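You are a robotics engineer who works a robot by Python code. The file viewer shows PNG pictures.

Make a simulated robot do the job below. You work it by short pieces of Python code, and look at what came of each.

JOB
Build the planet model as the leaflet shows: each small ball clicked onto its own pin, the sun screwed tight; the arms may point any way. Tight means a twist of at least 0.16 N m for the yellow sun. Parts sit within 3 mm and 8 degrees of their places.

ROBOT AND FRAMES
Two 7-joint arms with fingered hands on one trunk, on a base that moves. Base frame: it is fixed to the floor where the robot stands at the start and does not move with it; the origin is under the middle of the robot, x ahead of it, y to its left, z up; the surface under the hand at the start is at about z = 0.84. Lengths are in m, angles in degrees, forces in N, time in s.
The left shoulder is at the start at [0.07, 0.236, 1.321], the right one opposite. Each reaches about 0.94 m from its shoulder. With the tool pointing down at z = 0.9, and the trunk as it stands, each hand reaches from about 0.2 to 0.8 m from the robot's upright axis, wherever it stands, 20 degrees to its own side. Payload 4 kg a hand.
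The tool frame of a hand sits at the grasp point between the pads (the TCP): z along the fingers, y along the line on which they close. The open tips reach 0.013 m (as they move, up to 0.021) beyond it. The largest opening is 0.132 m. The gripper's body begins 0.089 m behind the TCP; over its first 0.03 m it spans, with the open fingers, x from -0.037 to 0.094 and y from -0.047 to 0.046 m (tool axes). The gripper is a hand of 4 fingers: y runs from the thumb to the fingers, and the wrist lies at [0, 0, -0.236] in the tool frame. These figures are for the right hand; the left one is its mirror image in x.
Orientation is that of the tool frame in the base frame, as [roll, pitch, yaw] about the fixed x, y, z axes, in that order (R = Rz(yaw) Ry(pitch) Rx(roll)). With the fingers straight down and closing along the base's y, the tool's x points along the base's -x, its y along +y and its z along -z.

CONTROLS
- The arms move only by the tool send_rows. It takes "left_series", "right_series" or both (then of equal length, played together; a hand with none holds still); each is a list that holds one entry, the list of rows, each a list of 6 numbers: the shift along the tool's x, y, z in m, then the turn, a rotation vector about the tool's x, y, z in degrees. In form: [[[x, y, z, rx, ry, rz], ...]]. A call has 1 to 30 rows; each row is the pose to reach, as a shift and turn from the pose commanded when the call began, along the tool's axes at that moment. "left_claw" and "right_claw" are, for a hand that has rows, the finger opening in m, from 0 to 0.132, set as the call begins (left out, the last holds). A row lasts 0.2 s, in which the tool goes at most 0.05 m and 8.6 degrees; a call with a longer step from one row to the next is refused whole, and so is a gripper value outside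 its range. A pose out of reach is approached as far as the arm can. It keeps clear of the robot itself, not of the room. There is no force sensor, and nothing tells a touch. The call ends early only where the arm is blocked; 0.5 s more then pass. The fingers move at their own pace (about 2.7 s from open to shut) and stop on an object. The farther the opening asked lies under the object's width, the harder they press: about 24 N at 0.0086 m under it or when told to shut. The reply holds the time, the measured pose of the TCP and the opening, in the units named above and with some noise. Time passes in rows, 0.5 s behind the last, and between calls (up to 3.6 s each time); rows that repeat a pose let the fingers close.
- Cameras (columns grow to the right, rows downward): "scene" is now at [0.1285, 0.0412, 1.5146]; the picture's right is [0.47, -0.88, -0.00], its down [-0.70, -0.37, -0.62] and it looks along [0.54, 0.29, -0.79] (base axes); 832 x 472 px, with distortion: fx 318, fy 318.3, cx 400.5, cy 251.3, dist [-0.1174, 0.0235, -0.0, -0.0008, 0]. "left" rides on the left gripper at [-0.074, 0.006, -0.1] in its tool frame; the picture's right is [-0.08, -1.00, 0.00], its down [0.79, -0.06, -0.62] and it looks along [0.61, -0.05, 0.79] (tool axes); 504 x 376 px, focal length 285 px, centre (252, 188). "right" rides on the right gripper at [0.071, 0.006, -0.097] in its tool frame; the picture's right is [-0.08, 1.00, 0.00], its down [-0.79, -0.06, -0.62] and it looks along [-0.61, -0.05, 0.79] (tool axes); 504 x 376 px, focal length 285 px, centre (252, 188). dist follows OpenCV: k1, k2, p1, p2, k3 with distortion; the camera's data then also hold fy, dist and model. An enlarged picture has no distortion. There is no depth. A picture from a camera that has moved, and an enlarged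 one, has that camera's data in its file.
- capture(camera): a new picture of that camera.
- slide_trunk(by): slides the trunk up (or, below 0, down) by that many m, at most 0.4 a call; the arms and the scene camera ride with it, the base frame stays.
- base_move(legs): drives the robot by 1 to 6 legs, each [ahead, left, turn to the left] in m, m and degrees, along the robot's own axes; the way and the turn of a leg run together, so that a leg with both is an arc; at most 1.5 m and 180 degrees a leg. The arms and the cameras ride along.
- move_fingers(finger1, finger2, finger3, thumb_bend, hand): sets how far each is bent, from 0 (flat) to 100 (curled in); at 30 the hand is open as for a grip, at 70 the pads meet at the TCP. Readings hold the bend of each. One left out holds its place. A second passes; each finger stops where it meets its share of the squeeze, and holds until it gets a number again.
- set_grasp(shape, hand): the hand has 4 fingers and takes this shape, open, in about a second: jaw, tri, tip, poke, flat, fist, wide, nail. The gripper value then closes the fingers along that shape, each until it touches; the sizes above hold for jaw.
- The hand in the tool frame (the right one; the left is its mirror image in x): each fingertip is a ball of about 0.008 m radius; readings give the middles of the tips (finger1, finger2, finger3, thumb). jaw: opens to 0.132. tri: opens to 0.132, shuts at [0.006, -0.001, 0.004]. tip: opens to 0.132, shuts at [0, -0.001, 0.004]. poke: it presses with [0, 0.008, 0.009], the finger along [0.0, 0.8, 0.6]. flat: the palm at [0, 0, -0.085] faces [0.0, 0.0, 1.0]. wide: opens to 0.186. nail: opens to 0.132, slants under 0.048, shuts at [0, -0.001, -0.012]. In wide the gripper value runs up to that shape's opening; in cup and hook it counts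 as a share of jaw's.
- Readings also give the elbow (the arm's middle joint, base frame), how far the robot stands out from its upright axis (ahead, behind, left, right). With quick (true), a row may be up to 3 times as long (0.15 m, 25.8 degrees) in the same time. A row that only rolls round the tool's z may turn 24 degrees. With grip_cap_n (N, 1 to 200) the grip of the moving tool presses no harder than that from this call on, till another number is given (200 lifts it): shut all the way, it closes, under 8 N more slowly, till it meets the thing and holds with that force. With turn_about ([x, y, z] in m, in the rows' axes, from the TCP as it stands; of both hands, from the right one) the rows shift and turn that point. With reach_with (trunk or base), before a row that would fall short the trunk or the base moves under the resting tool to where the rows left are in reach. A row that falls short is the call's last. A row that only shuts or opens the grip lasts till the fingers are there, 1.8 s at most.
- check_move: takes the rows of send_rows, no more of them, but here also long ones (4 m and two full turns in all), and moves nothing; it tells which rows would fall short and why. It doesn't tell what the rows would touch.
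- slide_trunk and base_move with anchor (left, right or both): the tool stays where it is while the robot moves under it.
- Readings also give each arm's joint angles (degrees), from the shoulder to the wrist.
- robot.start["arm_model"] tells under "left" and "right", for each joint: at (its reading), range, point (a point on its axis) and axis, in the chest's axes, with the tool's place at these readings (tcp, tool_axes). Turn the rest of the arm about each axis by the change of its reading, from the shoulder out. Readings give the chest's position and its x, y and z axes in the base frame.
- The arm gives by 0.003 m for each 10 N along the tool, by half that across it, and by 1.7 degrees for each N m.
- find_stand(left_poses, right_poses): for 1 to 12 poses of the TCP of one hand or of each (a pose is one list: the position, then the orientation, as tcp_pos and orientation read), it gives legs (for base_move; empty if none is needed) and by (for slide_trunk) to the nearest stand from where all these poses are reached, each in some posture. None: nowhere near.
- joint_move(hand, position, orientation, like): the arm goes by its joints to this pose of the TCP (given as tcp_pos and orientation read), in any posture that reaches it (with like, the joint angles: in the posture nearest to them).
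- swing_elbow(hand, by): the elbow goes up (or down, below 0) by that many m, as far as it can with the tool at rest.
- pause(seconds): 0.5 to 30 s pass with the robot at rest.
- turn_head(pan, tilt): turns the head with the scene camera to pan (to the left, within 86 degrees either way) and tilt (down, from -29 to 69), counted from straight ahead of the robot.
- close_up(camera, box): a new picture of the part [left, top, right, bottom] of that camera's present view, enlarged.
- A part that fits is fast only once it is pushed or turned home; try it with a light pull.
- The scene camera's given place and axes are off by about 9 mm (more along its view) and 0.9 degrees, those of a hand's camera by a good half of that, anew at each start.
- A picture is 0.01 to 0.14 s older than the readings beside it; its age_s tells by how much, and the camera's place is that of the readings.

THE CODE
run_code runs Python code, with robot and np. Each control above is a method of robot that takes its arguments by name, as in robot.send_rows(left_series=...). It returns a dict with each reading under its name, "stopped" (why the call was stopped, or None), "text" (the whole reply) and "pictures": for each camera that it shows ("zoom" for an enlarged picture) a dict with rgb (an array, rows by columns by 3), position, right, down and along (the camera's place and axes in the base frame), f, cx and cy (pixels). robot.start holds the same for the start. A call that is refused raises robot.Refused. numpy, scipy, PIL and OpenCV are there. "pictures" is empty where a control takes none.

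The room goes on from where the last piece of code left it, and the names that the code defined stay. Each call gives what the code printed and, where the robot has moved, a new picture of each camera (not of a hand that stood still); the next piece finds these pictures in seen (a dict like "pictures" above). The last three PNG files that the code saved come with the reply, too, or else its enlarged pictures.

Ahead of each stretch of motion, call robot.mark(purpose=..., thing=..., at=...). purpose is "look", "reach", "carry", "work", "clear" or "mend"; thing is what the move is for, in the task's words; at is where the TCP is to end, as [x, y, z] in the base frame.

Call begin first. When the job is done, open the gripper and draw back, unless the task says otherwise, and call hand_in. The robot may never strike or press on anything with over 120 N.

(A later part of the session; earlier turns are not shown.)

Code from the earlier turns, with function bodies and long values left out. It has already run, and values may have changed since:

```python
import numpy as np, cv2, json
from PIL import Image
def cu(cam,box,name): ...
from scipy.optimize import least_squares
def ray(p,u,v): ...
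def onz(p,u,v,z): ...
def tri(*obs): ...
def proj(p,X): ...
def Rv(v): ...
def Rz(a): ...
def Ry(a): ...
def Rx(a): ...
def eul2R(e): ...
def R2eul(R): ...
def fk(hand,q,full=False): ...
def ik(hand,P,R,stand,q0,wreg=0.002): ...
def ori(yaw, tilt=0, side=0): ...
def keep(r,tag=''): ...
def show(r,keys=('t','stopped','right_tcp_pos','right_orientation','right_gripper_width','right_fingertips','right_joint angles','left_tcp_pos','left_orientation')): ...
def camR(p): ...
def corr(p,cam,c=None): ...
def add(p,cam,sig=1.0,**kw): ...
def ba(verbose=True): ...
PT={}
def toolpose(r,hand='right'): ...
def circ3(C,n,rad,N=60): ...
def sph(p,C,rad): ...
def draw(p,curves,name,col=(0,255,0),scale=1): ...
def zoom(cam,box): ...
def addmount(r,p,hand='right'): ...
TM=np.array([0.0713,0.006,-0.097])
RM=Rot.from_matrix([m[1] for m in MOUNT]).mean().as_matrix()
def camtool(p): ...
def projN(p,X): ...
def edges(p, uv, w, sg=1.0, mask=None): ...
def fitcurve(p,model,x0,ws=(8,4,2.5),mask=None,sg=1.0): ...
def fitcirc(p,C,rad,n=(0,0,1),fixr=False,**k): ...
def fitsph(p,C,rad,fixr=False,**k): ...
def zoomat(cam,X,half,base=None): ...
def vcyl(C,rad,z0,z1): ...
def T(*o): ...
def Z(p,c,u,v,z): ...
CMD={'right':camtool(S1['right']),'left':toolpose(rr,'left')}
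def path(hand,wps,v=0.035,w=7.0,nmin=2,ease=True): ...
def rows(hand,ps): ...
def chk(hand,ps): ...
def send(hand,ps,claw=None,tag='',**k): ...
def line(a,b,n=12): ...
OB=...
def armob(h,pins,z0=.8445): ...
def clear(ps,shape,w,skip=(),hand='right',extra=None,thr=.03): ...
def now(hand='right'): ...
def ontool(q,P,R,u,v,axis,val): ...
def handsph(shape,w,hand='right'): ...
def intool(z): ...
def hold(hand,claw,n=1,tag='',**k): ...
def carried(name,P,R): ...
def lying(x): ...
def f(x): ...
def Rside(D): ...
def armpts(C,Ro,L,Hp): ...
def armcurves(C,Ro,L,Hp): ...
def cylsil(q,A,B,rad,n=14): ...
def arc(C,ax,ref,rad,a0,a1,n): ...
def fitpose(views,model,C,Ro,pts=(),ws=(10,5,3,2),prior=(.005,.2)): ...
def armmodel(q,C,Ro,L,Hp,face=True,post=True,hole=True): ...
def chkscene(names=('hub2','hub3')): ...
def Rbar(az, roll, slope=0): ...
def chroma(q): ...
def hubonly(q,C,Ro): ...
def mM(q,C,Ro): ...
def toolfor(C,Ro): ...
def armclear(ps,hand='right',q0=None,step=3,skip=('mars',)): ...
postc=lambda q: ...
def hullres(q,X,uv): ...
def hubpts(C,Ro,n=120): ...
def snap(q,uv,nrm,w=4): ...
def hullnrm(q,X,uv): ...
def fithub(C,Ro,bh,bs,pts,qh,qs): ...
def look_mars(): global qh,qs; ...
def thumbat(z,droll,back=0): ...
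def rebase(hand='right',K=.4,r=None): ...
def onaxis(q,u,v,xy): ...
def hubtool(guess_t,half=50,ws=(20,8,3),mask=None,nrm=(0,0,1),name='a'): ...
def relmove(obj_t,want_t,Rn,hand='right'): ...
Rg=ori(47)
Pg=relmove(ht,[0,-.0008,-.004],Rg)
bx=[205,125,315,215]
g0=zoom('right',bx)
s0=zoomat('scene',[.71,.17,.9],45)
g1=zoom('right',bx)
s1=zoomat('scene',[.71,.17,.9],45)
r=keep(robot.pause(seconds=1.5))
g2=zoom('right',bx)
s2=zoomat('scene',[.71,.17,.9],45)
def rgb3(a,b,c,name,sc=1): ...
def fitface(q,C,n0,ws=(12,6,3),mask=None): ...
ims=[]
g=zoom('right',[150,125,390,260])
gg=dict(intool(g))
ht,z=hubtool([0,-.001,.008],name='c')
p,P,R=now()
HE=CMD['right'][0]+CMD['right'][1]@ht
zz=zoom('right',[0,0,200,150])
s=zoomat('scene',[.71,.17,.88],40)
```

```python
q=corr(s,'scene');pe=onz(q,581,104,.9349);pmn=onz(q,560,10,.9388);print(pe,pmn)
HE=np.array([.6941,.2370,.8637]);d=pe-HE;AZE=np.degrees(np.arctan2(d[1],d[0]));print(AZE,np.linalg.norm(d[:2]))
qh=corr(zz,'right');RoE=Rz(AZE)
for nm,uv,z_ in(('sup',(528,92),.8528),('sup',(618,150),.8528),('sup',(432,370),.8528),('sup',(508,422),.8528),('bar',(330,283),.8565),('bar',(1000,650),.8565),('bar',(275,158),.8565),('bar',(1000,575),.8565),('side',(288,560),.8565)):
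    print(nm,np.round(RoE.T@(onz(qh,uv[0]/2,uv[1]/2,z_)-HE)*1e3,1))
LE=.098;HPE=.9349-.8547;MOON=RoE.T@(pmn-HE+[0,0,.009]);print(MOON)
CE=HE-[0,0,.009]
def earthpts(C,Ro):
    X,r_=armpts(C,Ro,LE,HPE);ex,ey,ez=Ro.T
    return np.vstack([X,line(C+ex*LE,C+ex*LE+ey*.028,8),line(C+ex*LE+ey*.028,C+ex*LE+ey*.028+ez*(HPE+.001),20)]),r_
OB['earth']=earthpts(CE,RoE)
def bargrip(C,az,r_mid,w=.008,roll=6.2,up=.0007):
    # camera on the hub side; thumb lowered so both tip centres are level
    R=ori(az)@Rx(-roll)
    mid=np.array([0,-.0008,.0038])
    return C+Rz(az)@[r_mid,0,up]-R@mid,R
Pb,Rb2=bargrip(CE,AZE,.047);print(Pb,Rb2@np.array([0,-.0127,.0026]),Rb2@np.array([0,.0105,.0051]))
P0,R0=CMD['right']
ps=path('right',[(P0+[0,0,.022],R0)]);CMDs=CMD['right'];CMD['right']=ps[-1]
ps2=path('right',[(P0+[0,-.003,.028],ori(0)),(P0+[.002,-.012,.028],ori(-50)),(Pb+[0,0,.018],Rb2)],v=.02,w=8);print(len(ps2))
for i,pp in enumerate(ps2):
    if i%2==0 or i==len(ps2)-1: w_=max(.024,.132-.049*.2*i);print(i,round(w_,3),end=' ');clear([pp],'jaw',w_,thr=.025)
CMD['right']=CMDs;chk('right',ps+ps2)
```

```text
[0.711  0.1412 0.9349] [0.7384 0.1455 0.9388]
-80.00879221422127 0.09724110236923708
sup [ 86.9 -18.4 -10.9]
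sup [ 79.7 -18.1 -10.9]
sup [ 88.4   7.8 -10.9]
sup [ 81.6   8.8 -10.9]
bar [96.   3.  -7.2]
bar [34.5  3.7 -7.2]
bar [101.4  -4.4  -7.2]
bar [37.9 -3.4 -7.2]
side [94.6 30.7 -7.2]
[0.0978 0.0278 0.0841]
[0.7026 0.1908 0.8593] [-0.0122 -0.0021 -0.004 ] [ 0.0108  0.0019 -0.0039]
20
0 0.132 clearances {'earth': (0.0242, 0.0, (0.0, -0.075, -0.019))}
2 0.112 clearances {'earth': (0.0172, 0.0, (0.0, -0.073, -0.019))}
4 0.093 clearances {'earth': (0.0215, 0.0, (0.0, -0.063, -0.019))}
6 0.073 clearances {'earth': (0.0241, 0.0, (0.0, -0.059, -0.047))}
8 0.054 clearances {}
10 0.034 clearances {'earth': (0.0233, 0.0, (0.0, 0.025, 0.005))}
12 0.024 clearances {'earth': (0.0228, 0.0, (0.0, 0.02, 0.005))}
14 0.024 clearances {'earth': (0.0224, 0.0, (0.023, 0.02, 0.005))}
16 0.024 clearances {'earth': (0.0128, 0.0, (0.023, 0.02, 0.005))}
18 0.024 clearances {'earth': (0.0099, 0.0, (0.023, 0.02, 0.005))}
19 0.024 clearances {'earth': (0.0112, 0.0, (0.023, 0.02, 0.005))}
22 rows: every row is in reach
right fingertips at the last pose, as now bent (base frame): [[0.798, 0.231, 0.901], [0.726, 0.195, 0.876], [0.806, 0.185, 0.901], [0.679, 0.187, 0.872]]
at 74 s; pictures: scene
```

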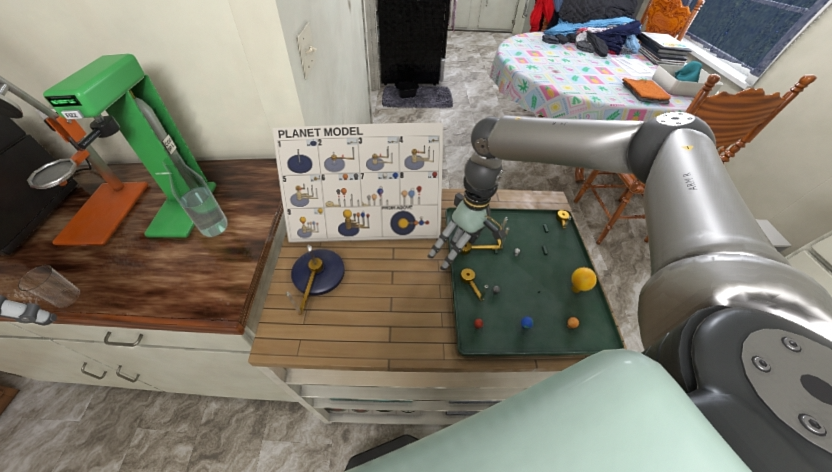

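```python
robot.mark(purpose='mend',thing='second arm, new grip on its bar',at=[float(x) for x in Pb])
r=send('right',ps,claw=.045,tag='rise')
r=keep(robot.set_grasp(shape='jaw',hand='right'),'jaw')
r=send('right',ps2,claw=.018,tag='over bar')
p,P,R=now();q=intool(p);Rc=CMD['right'][1]
nz=Rc.T@[0,0,1]
ht,z=hubtool(Rc.T@(HE-CMD['right'][0]),half=60,nrm=nz,name='a')
print('expected',Rc.T@(HE-CMD['right'][0])*1e3)
draw(q,armcurves(ht-nz*.009,Rc.T@RoE,LE,HPE),'b',scale=2)
```

```text
rise t 74.3 stopped None | cmd [0.6929 0.2375 0.8941] read-cmd mm [ 1.7 -0.3  0.9] deg [ 0.01 -0.14  0.1 ] w 0.045
   cam-cmd mm [ 1.78 -0.33  0.19] deg [-0.01  0.    0.13]
   tips [[0.0236, 0.1016, -0.0122], [0.0, 0.0299, 0.0052], [-0.0229, 0.1025, -0.0121], [-0.0008, -0.0325, 0.0028]] q [89.5, 53.4, -108.7, 85.4, -70.8, 1.1, 14.9]
over bar t 79.7 stopped None | cmd [0.7026 0.1908 0.8773] read-cmd mm [2.  0.4 0.8] deg [ 0.31 -0.05  0.11] w 0.0176
   cam-cmd mm [0.76 1.43 1.09] deg [ 0.41 -0.12  0.16]
   tips [[0.023, 0.0162, 0.0051], [-0.0004, 0.0157, 0.0047], [-0.0232, 0.0169, 0.0068], [-0.0004, -0.0177, 0.0024]] q [77.8, 62.6, -96.4, 89.7, -67.9, -9.9, 135.6]
now [0.7034 0.1922 0.8784] cam-cmd mm [0.76 1.43 1.09] deg [ 0.41 -0.12  0.16] age 0.036
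hub top in tool [47.2681 -1.6516 13.8134] (59, 90, 0.25) hole [47.2478 -1.648  13.8134] (81, 90, 0.1)
expected [47.     -1.8476 13.4433]
at 80 s; pictures: scene, right, a.png, b.png
```

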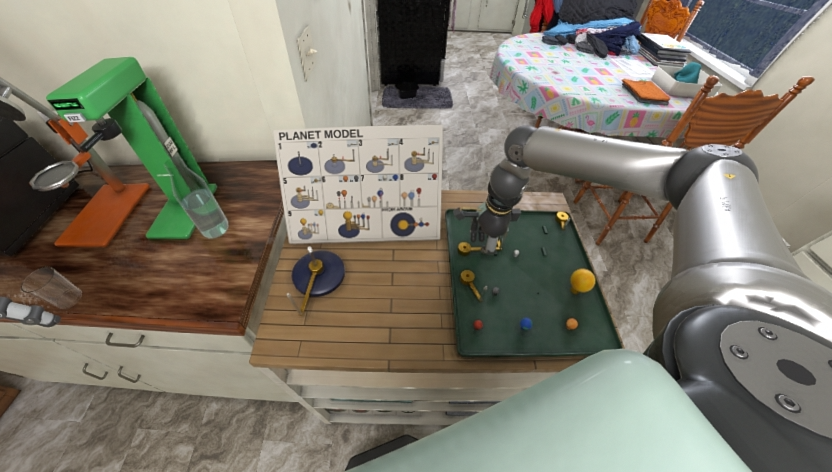

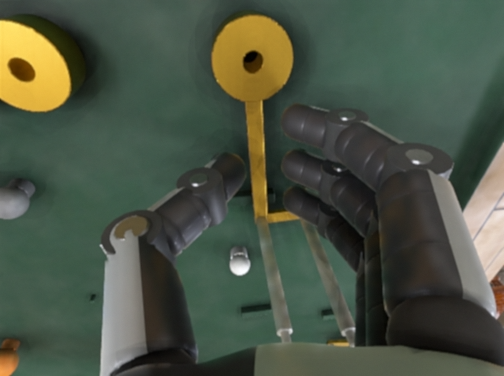

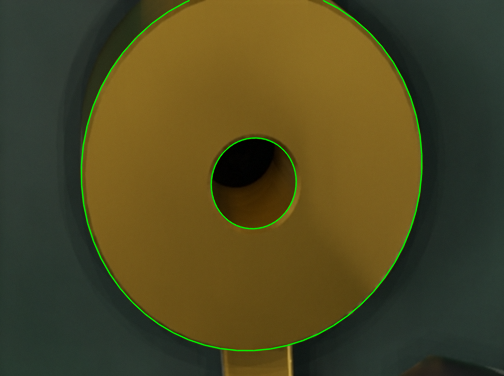

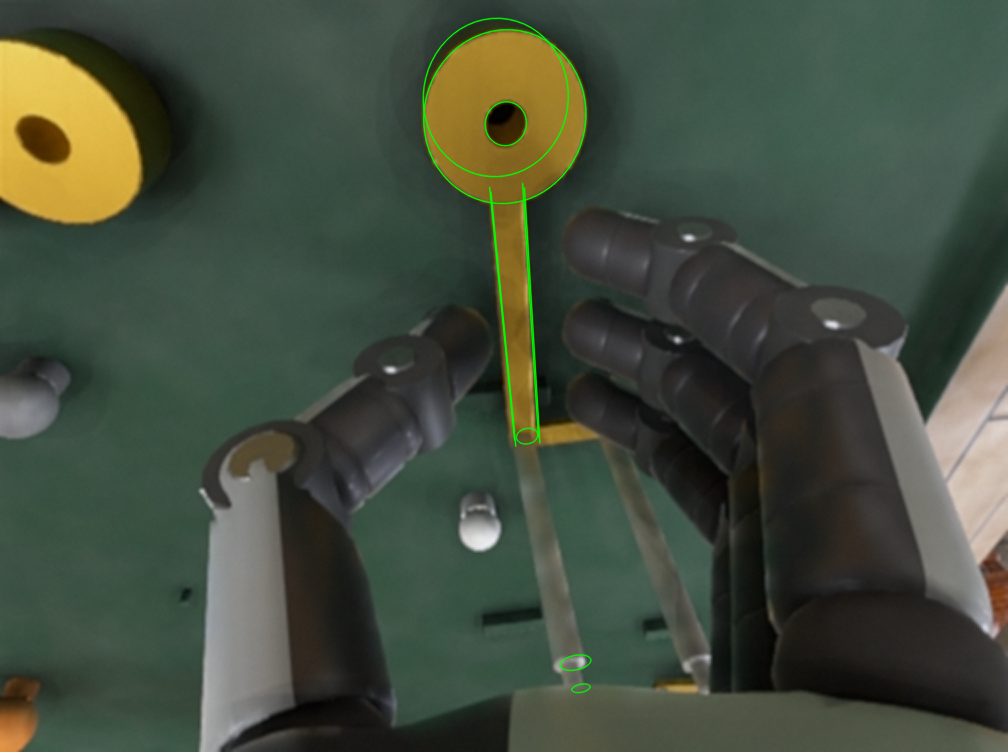

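```python
Pc,Rc=CMD['right'];CEc=Pc+Rc@(ht-nz*.009);AZE=-80.6
Pb,Rb2=bargrip(CEc,AZE,.047)
r=send('right',path('right',[(Pb,Rb2)],v=.006),tag='down bar2')
Pc,Rc=CMD['right'];nz=Rc.T@[0,0,1]
ht,z=hubtool(Rc.T@(CEc+[0,0,.009]-Pc),half=65,nrm=nz,name='a');print('expected',Rc.T@(CEc+[0,0,.009]-Pc)*1e3)
g=zoom('right',[195,90,335,235]);q=intool(g);draw(q,armcurves(ht-nz*.009,Rc.T@Rz(AZE),LE,HPE),'b',scale=2)
```

```text
down bar2 t 81.0 stopped None | cmd [0.7023 0.191  0.8589] read-cmd mm [0.4 1.  2.6] deg [0.3  0.05 0.1 ] w 0.0178
   cam-cmd mm [-1.42  1.25  2.5 ] deg [0.4  0.05 0.25]
   tips [[0.023, 0.0162, 0.0051], [-0.0004, 0.0157, 0.0047], [-0.0232, 0.0169, 0.0068], [-0.0004, -0.0177, 0.0024]] q [75.9, 61.8, -96.6, 88.2, -65.9, -10.3, 135.3]
hub top in tool [46.7746  1.0691 -1.5701] (61, 90, 0.39) hole [46.8592  1.1509 -1.5701] (59, 90, 0.52)
expected [47.      0.0964 -4.4515]
at 81 s; pictures: scene, right, a.png, b.png
```

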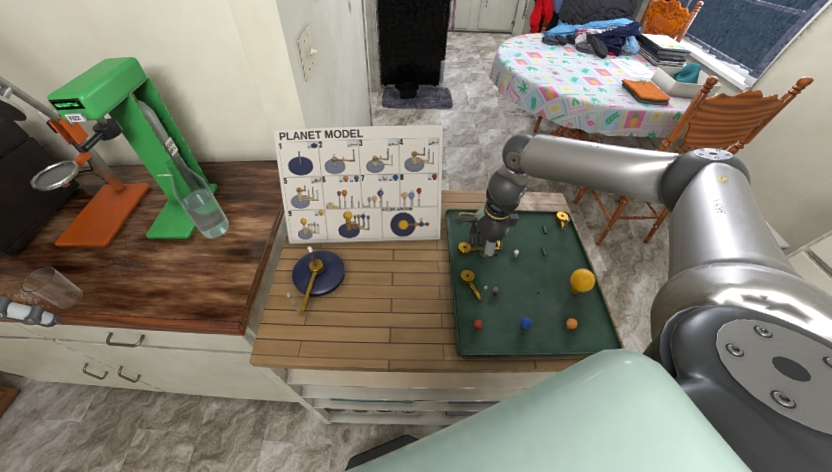

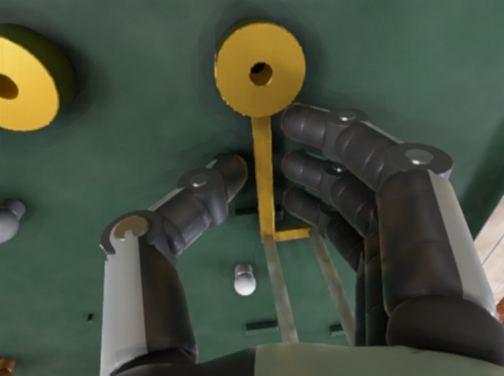

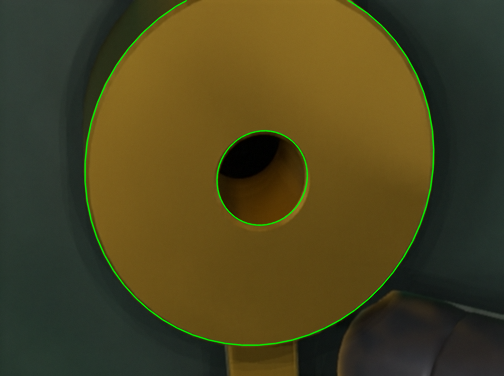

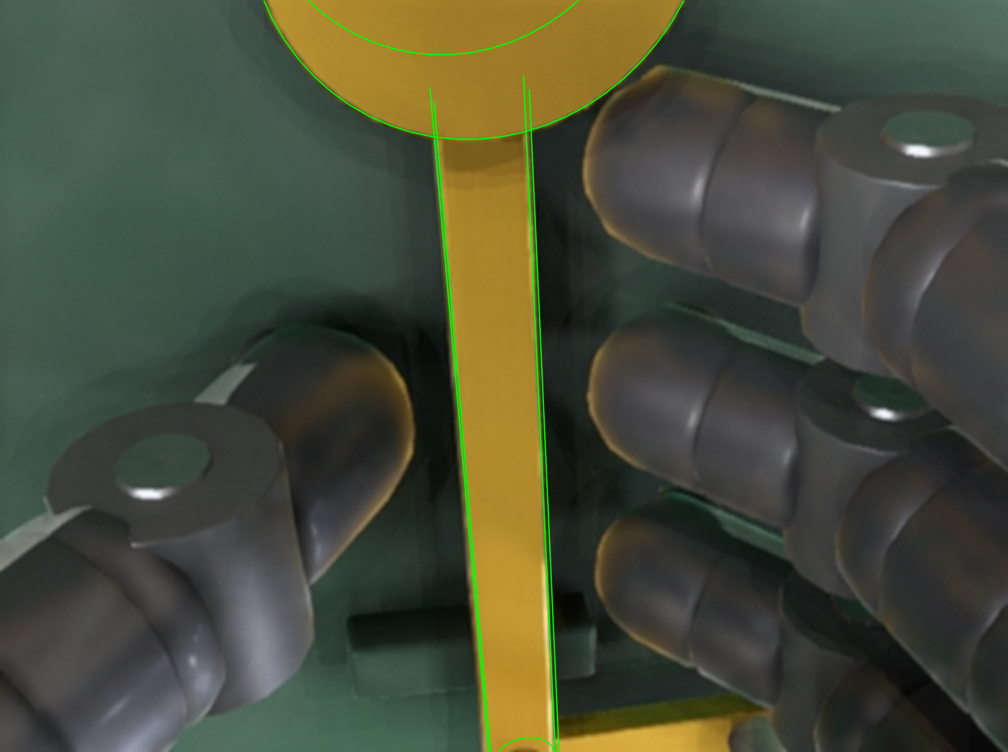

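```python
def setpose(pic,P,R):
    q=dict(pic);q['position']=P+R@TM;q['right'],q['down'],q['along']=(R@RM).T;return corr(q,'right')
def locate(pics,model,P,R,ws=(6,3,2),sp=.003,sr=np.radians(.15),sg=1.0):
    """refine the tool pose from known curves seen by the hand camera"""
    x=np.zeros(6);pose=lambda x:(P+x[:3],Rv(x[3:])@R)
    for w in ws:
        D=[]
        for pic in pics:
            q=setpose(pic,*pose(x))
            for c in model(q):
                E,n,ok,st=edges(q,projN(q,c),w,sg);D.append((c,E,n,ok&(st>2.5),pic))
        def f(y):
            x=y-.01;Q={id(pic):setpose(pic,*pose(x)) for pic in pics}
            return np.concatenate([((projN(Q[id(pic)],c)-E)*n).sum(1)[ok] for c,E,n,ok,pic in D]+[x[:3]/sp,x[3:]/sr])
        s=least_squares(f,x+.01,x_scale=1e-3,diff_step=1e-4,loss='cauchy',f_scale=max(w/5,.4));x=s.x-.01
    print('locate: d mm',np.round(x[:3]*1e3,2),'deg',np.round(np.degrees(x[3:]),2),'inl',int((abs(s.fun)<.7).sum()),'/',len(s.fun));return pose(x)
lm=lambda q:[np.array(c) for c in(circ3(HE,(0,0,1),.0169),circ3(HE,(0,0,1),.0044,20),circ3(PT['hub3'],(0,0,1),.0169),circ3(PT['hub3'],(0,0,1),.0044,20),sph(q,PT['white'],.0073),sph(q,PT['grey'],.0084))]
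pH=p;pN=robot.capture(camera='right')['pictures']['right']
a=locate([pH],lm,Pc+[0,0,.0184],Rc,sg=.6);b=locate([pN],lm,Pc,Rc,sg=.6)
print('hover',a[0],'now',b[0],'bar centre in tool',b[1].T@(CE+Rz(AZE)@[.047,0,0]-b[0])*1e3)
q=setpose(pN,*b);draw(q,lm(q),'a',scale=2)
s=zoomat('scene',Pc,22);q=corr(s,'scene');s['rgb']=np.clip(255*(s['rgb']/255.)**.7,0,255).astype(np.uint8);q['rgb']=s['rgb']
draw(q,[sph(q,b[0]+b[1]@np.array([0,-.0177,.003]),.0095)]+armcurves(CE,Rz(AZE),LE,HPE)[:3],'b')
```

```text
locate: d mm [ 0.16 -0.51 -0.34] deg [ 0.01 -0.35  0.69] inl 158 / 231
locate: d mm [-1.02 -0.11  2.65] deg [ 0.52 -1.2   0.6 ] inl 151 / 194
hover [0.7025 0.1905 0.877 ] now [0.7013 0.1909 0.8616] bar centre in tool [-0.3692 -0.4938  6.8641]
at 81 s; pictures: a.png, b.png
```

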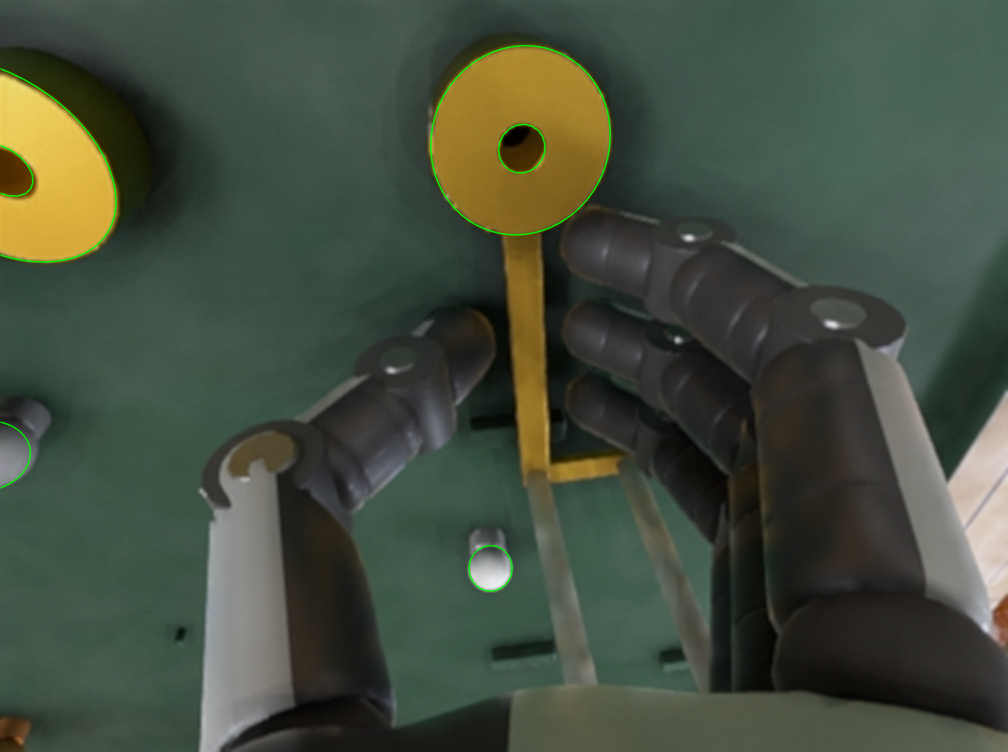

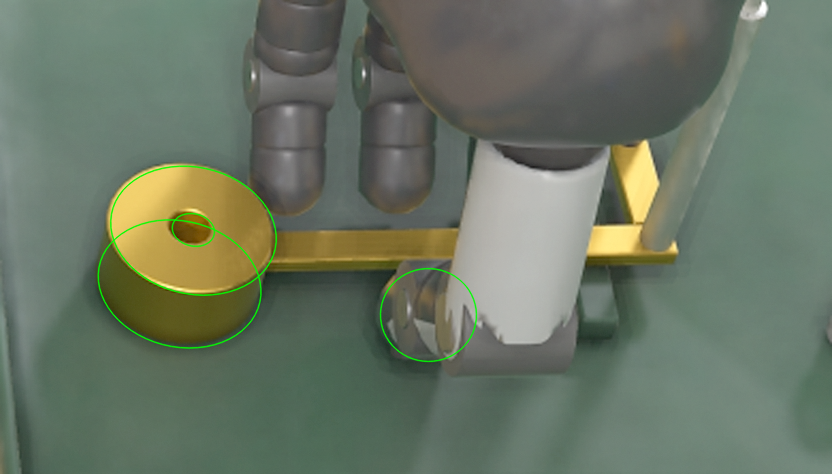

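```python
Pn,Rn=b[0],CMD['right'][1]
Pn=np.array([.7020,.1912,.8616])
tp=[[.023,.0165,.0052],[0,.0165,.0052],[-.023,.0165,.0052]]
s=zoomat('scene',Pc+[.005,.01,0],16);s['rgb']=np.clip(255*(s['rgb']/255.)**.6,0,255).astype(np.uint8);q=corr(s,'scene')
draw(q,[sph(q,Pn+Rn@np.array(t),.008) for t in tp]+armcurves(CE,Rz(AZE),LE,HPE)[:7],'a')
g=zoom('right',[170,90,340,235]);g['rgb']=np.clip(255*(g['rgb']/255.)**.6,0,255).astype(np.uint8);q=intool(g)
draw(q,[sph(q,np.array(t),.008) for t in tp]+[sph(q,np.array([0,-.0177,.0035]),.0095)],'b',scale=2)
s=zoomat('scene',Pc+[0,-.04,.09],40);Image.fromarray(np.clip(255*(s['rgb']/255.)**.7,0,255).astype(np.uint8)).save('c.png')
```

```text
at 81 s; pictures: a.png, b.png, c.png
```

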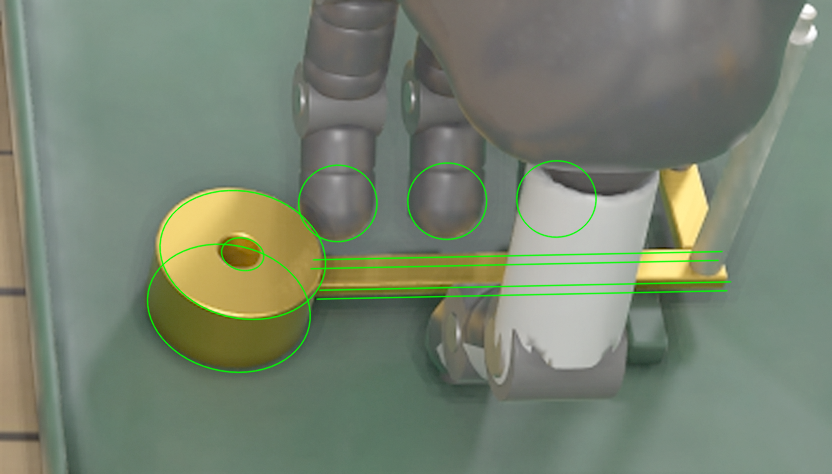

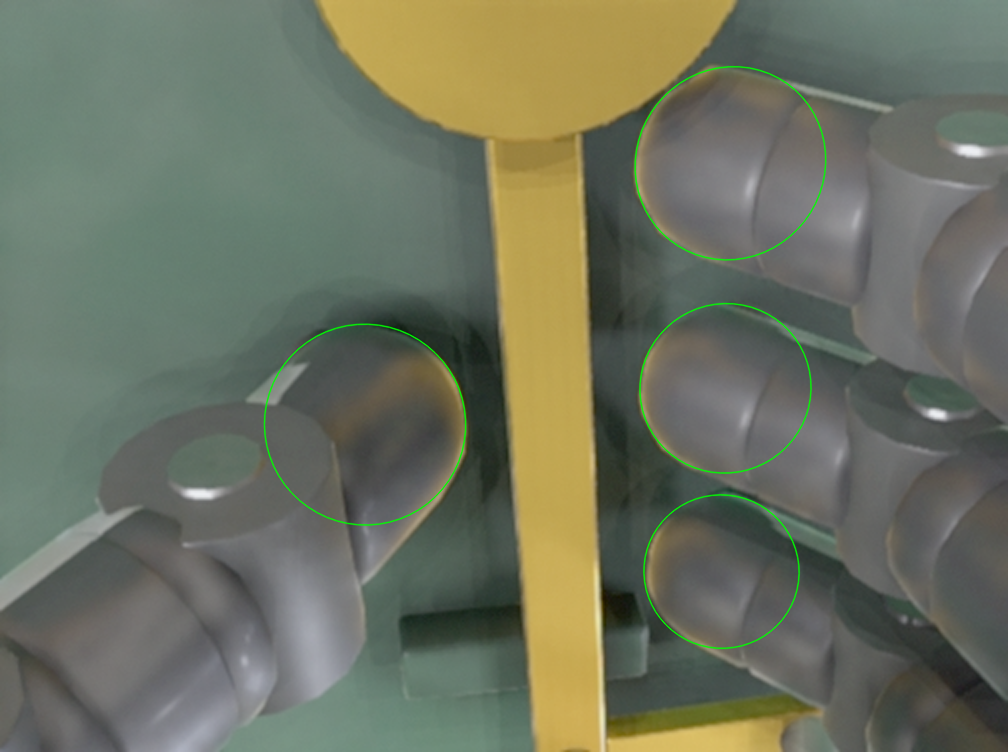

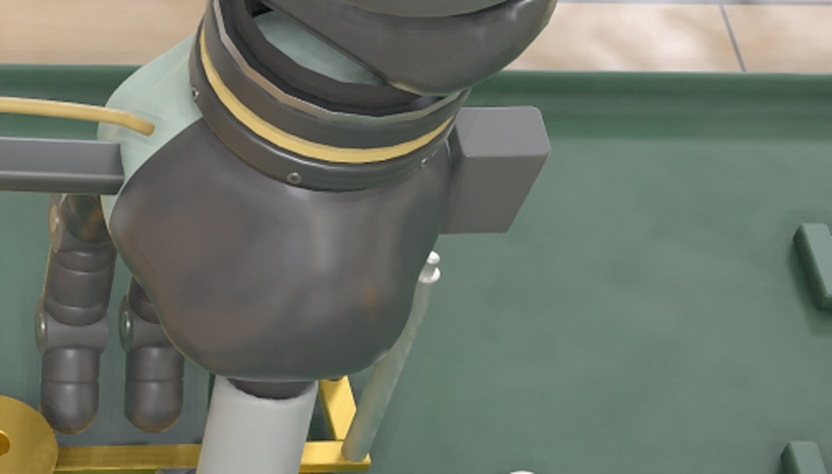

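```python
Pb,Rb2=bargrip(CEc,AZE,.047,roll=0,up=.0005)
r=send('right',path('right',[(Pb,Rb2)],v=.003,w=3.5),claw=.014,tag='level')
pN=robot.capture(camera='right')['pictures']['right']
b=locate([pN],lm,*CMD['right'],sg=.6,sr=np.radians(.05));print('bar centre in tool',b[1].T@(CE+Rz(AZE)@[.047,0,0]-b[0])*1e3)
ht,z=hubtool([.047,-.0008,-.005],half=65,name='a')
```

```text
level t 82.1 stopped None | cmd [0.7028 0.1911 0.8587] read-cmd mm [1.2 0.4 2.5] deg [ 0.31 -0.05  0.2 ] w 0.0133
   cam-cmd mm [-0.21 -0.93  1.27] deg [ 0.15 -0.08  0.15]
   tips [[0.0224, 0.0144, 0.0051], [-0.0001, 0.0155, 0.0057], [-0.0233, 0.0143, 0.0054], [-0.0003, -0.0171, 0.0033]] q [76.7, 57.7, -96.6, 80.4, -70.8, -4.1, 132.5]
locate: d mm [-1.18 -0.7   1.12] deg [ 0.17 -1.66  0.88] inl 161 / 202
bar centre in tool [0.2298 0.1043 5.077 ]
hub top in tool [47.2534  1.0663 -3.3586] (59, 90, 0.47) hole [47.3194  1.0969 -3.3586] (59, 90, 0.52)
at 82 s; pictures: scene, right, a.png
```

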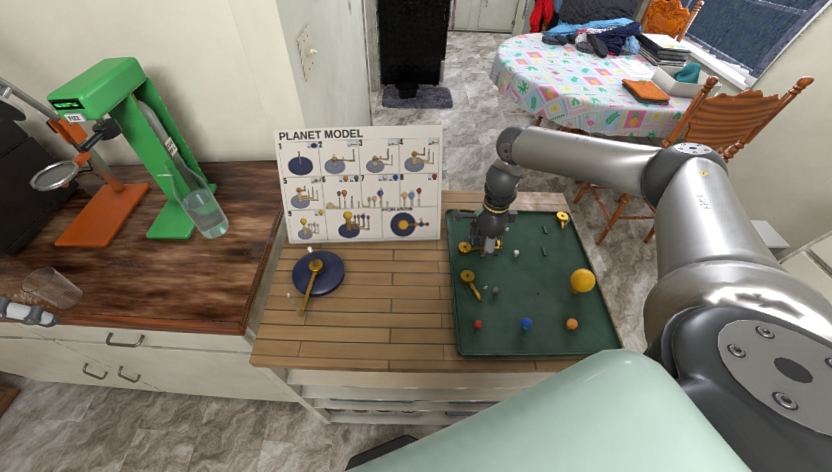

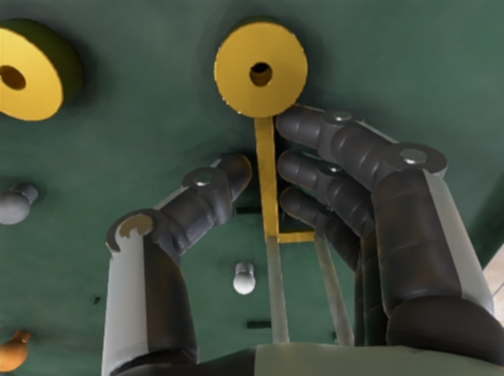

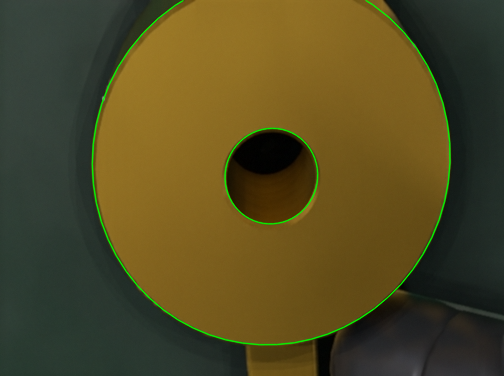

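```python
bx=[150,10,400,345]
r=send('right',[CMD['right']]*7,claw=0.0,tag='grip bar2',grip_cap_n=12);print(r['right_bend'])
g0=zoom('right',bx);f0=robot.capture(camera='right')['pictures']['right']
robot.mark(purpose='carry',thing='second arm onto the post',at=[0.59,0.56,0.892])
r=send('right',path('right',[(Pb+[0,0,.013],Rb2)],v=.005),tag='lift earth');print(r['right_bend'])
f1=robot.capture(camera='right')['pictures']['right']
r=keep(robot.pause(seconds=1.5));print(r['right_fingertips'],r['right_bend'])
f2=robot.capture(camera='right')['pictures']['right']
rgb3(f0,f1,f2,'a',2)
s=zoomat('scene',Pb+[0,0,.01],40);Image.fromarray(np.clip(255*(s['rgb']/255.)**.7,0,255).astype(np.uint8)).save('b.png')
```

```text
grip bar2 t 83.6 stopped None | cmd [0.7028 0.1911 0.8587] read-cmd mm [1.  0.7 2.3] deg [ 0.21 -0.07  0.2 ] w 0.0049
   cam-cmd mm [-0.43 -0.6   1.03] deg [ 0.1  -0.06  0.15]
   tips [[0.0228, 0.0096, 0.0046], [-0.0004, 0.0102, 0.0043], [-0.0231, 0.0087, 0.006], [-0.0008, -0.011, 0.0033]] q [76.7, 57.7, -96.6, 80.4, -70.8, -4.1, 132.6]
[69.0, 69.0, 69.0, 68.0]
lift earth t 84.8 stopped None | cmd [0.7028 0.1911 0.8717] read-cmd mm [-0.2  1.2  1.4] deg [ 0.31 -0.05  0.2 ] w 0.0047
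   cam-cmd mm [-0.78  1.02  1.87] deg [ 0.23 -0.13  0.18]
   tips [[0.0228, 0.0096, 0.0046], [-0.0004, 0.0102, 0.0043], [-0.0231, 0.0087, 0.006], [-0.0008, -0.011, 0.0033]] q [77.8, 58.4, -95.8, 81.8, -72.6, -4.1, 133.3]
[69.0, 69.0, 69.0, 68.0]
[[0.0228, 0.0096, 0.0046], [-0.0004, 0.0102, 0.0043], [-0.0231, 0.0087, 0.006], [-0.0008, -0.011, 0.0033]] [69.0, 69.0, 69.0, 68.0]
at 86 s; pictures: scene, right, a.png, b.png
```

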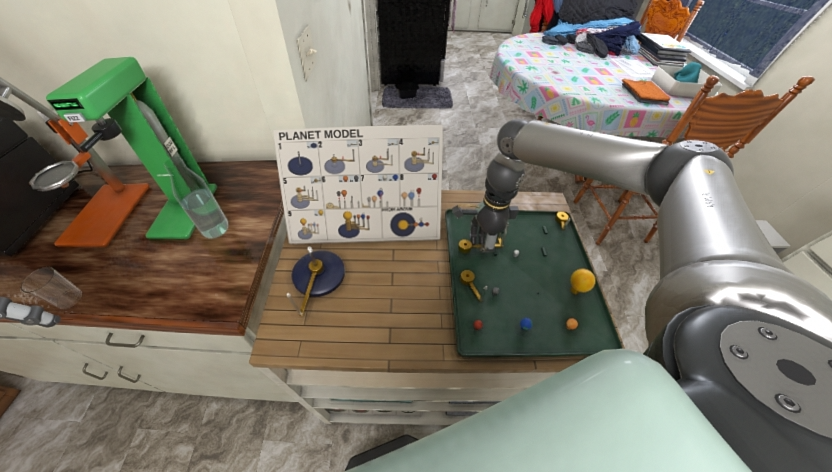

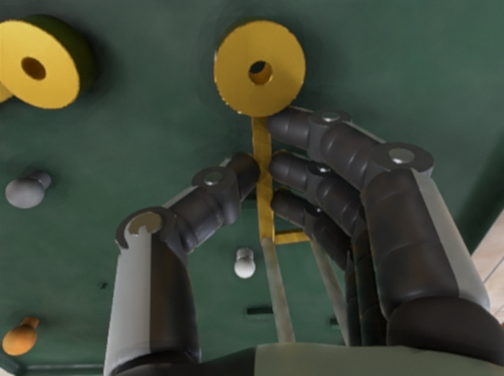

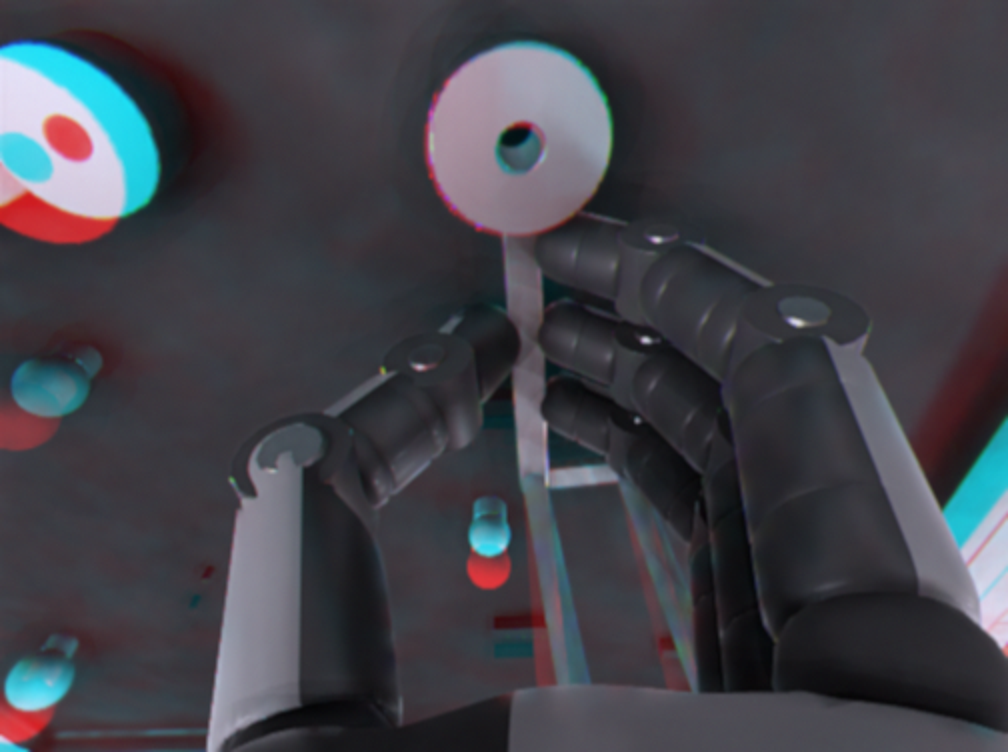

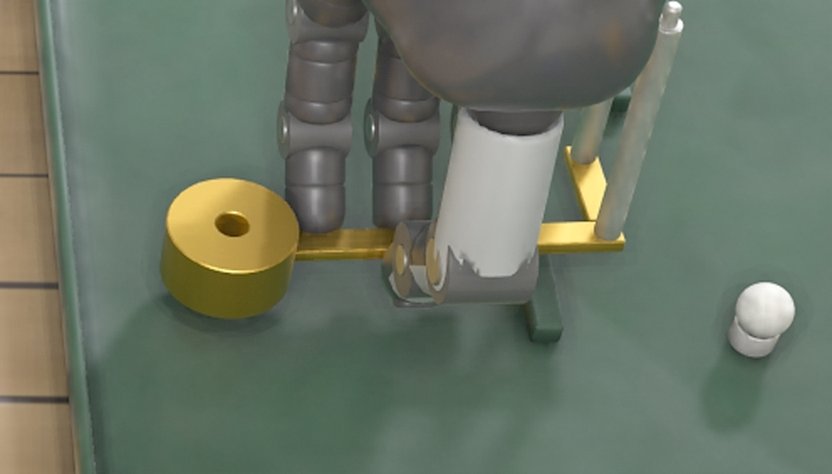

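```python
def fitpose(views,model,C,Ro,pts=(),ws=(10,5,3,2),prior=(.005,.2),sg=1.0):
    x=np.zeros(6);pose=lambda x:(C+x[:3],Rv(x[3:])@Ro)
    for w in ws:
        D=[]
        for q in views:
            for c in model(q,*pose(x)):
                E,n,ok,st=edges(q,projN(q,c),w,sg);D.append((E,n,ok&(st>2.5)))
        def f(y):
            x=y-.01;res=[];i=0;Cx,Rx_=pose(x)
            for q in views:
                for c in model(q,Cx,Rx_):
                    E,n,ok=D[i];i+=1;res.append(((projN(q,c)-E)*n).sum(1)[ok])
            for q,Xo,uv in pts: res+= [(proj(q,Cx+Rx_@np.array(Xo))-uv)]*3
            res.append(x[:3]/prior[0]);res.append(x[3:]/prior[1])
            return np.concatenate(res)
        s=least_squares(f,x+.01,x_scale=[1e-3]*3+[.02]*3,diff_step=1e-4,loss='cauchy',f_scale=max(w/4,.5));x=s.x-.01
    print('fit inl',int((abs(s.fun)<1.0).sum()),'/',len(s.fun),'d mm',np.round(x[:3]*1e3,2),'deg',np.round(np.degrees(x[3:]),2))
    return pose(x)
def inhand_model(L,Hp):
    def m(q,C,Ro):
        ex,ey,ez=Ro.T
        return [arc(C+ez*.0088,ez,ex,.0169,-110,110,50),arc(C+ez*.009,ez,ex,.0043,100,260,14)]+cylsil(q,C+ex*L+ez*.008,C+ex*L+ez*(Hp-.012),.0035,24)+[line(C+ex*.022+ey*s_*.004+ez*.0017,C+ex*(L-.005)+ey*s_*.004+ez*.0017,16) for s_ in(-1,1)]
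    return m
def inhand(Cin,Rin,L,Hp):
    p=robot.capture(camera='right')['pictures']['right'];q=intool(p)
    u,v=proj(q,Cin);za=intool(zoom('right',[u-75,max(0,v-56),u+75,max(0,v-56)+112]))
    u,v=proj(q,Cin+Rin@[L,0,Hp*.45]);zb=intool(zoom('right',[u-95,min(v-71,376-142),u+95,min(v-71,376-142)+142]))
    m=inhand_model(L,Hp)
    C,Ro=fitpose([q],m,Cin,Rin,ws=(6,3),sg=.6)
    C,Ro=fitpose([za,zb],m,C,Ro,ws=(6,3,2))
    a=draw(za,m(za,C,Ro),'a');b=draw(zb,m(zb,C,Ro),'a');Image.fromarray(np.hstack([a,b])).save('a.png')
    print('Cin',C*1e3,'axis',Ro[:,2],'bar',Ro[:,0]);return C,Ro
Rin=Rx(3)@np.diag([-1.,1,-1]);Cin=np.array([.0475,0,.0055])
Cin,Rin=inhand(Cin,Rin,LE,HPE)
```

```text
fit inl 135 / 139 d mm [-0.07  0.03  0.1 ] deg [ 2.57 -1.46  0.72]
fit inl 101 / 113 d mm [-0.22  0.03  0.74] deg [-0.1   0.73  0.07]
Cin [47.2081  0.0525  6.3394] axis [ 0.0116  0.0955 -0.9954] bar [-0.9998 -0.0132 -0.013 ]
at 86 s; pictures: a.png
```

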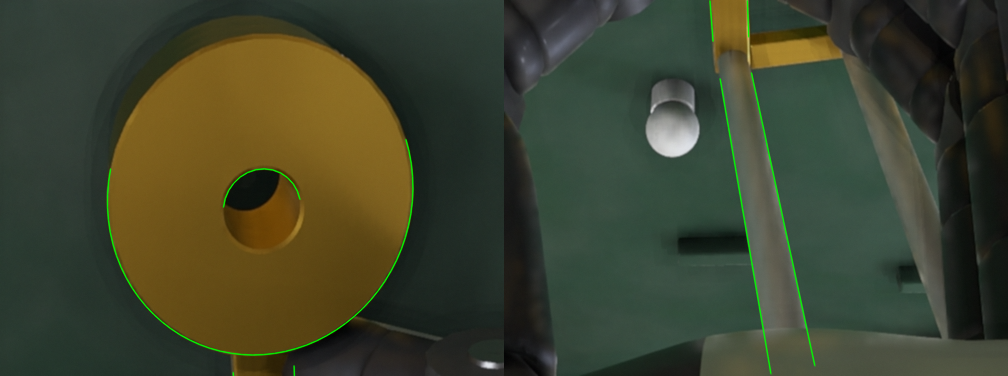

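```python
rebase(K=.5)
X,r_=earthpts(Cin,Rin);ex=np.c_[X,np.full(len(X),r_)]
Pt,Rt=toolfor(PT['post']+[0,0,.009+.010],Rz(-70));print(Pt,R2eul(Rt))
P0,R0=CMD['right']
ps=path('right',[(P0+[-.008,.004,.05],R0),([.65,.30,.965],Rt),(Pt+[.006,-.04,.008],Rt),(Pt,Rt)],v=.03)
clear(ps,'jaw',.005,skip=('earth',),extra=ex,thr=.05);chk('right',ps+[(Pt-[0,0,.08],Rt)]);armclear(ps+[(Pt-[0,0,.08],Rt)],skip=('earth','disc'),step=5)
```

```text
[0.591  0.5619 0.9732] [174.5209  -0.6669 110.8217]
clearances {'white': (0.0361, 0.0, (-0.051, -0.001, 0.005)), 'post': (0.0121, 17.0, (0.061, 0.001, 0.012))}
20 rows: every row is in reach
right fingertips at the last pose, as now bent (base frame): [[0.594, 0.587, 0.89], [0.602, 0.565, 0.89], [0.61, 0.544, 0.889], [0.583, 0.558, 0.89]]
[ 78.  58. -96.  82. -74.  -4. 133.] elb [ 0.52 -0.01  1.28] j5 [0.706 0.188 1.195] j6 [0.702 0.191 1.117] leaflet 0.121
[ 85.  58. -93.  96. -81.  -6. 141.] elb [ 0.53 -0.01  1.3 ] j5 [0.658 0.239 1.269] j6 [0.655 0.244 1.191] leaflet 0.154
[ 87.  41. -91.  96. -84.  -7. 154.] elb [0.55 0.09 1.31] j5 [0.609 0.37  1.288] j6 [0.606 0.375 1.21 ] leaflet 0.179
[ 88.  18. -93.  78. -84.  -5. 158.] elb [0.54 0.23 1.31] j5 [0.578 0.506 1.295] j6 [0.577 0.51  1.216] post 0.154
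[ 81.   9. -98.  63. -75.  -8. 153.] elb [0.52 0.28 1.27] j5 [0.575 0.547 1.207] j6 [0.571 0.551 1.128] post 0.057
at 86 s; pictures: scene
```

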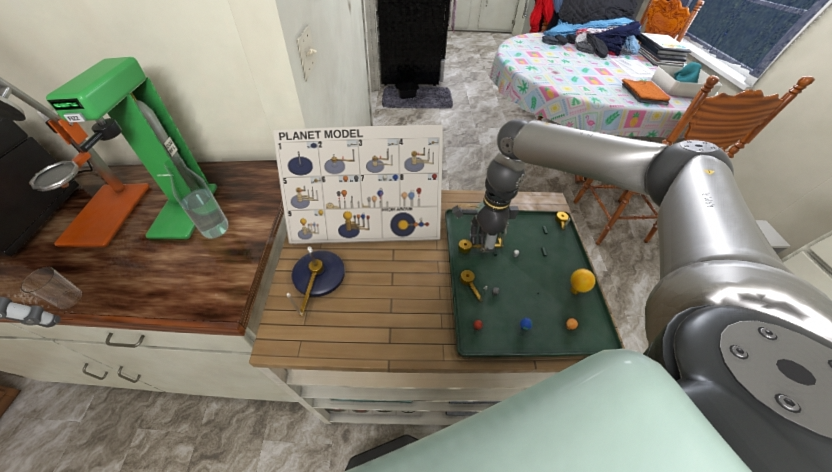

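```python
r=send('right',ps,tag='hover earth')
Cin,Rin=inhand(Cin,Rin,LE,HPE)
Pc,Rc=CMD['right'];C,Ro=Pc+Rc@Cin,Rc@Rin
p=robot.capture(camera='right')['pictures']['right'];q=setpose(p,Pc,Rc);u,v=proj(q,PT['post']-[0,0,.03])
zh_=zoom('right',[u-80,0,u+80,120]);qh=setpose(zh_,Pc,Rc)
hubc=lambda z:[circ3([*PT['post'][:2],z],(0,0,1),.0169)]
draw(qh,hubc(.8783)+cylsil(qh,[*PT['post'][:2],.8783]+np.zeros(3),PT['post'],.004),'b',scale=2)
zs_=zoomat('scene',PT['post']+[.01,-.03,.02],50);qs=corr(zs_,'scene')
draw(qs,armcurves(C,Ro,LE,HPE)+postc(qs),'c',scale=1.5)
```

```text
hover earth t 91.3 stopped None | cmd [0.591  0.5619 0.9732] read-cmd mm [ 1.3 -0.5  0. ] deg [-0.26  0.2  -0.12] w 0.0002
   cam-cmd mm [ 0.34  0.88 -0.68] deg [-0.15  0.07 -0.03]
   tips [[0.023, -0.0009, 0.0029], [0.0005, 0.0093, 0.006], [-0.0225, -0.0012, 0.0031], [0.0003, -0.0033, 0.0025]] q [95.6, 10.5, -107.1, 72.5, -73.9, 5.0, 161.8]
fit inl 41 / 82 d mm [  6.38   0.06 -11.94] deg [ 1.87 14.24  0.68]
fit inl 21 / 25 d mm [-0.26  0.05  0.41] deg [0.69 0.79 0.17]
Cin [53.3257  0.1604 -5.1871] axis [-0.248   0.1372 -0.959 ] bar [-0.9688 -0.0344  0.2456]
at 96 s; pictures: scene, right, a.png, b.png, c.png
```

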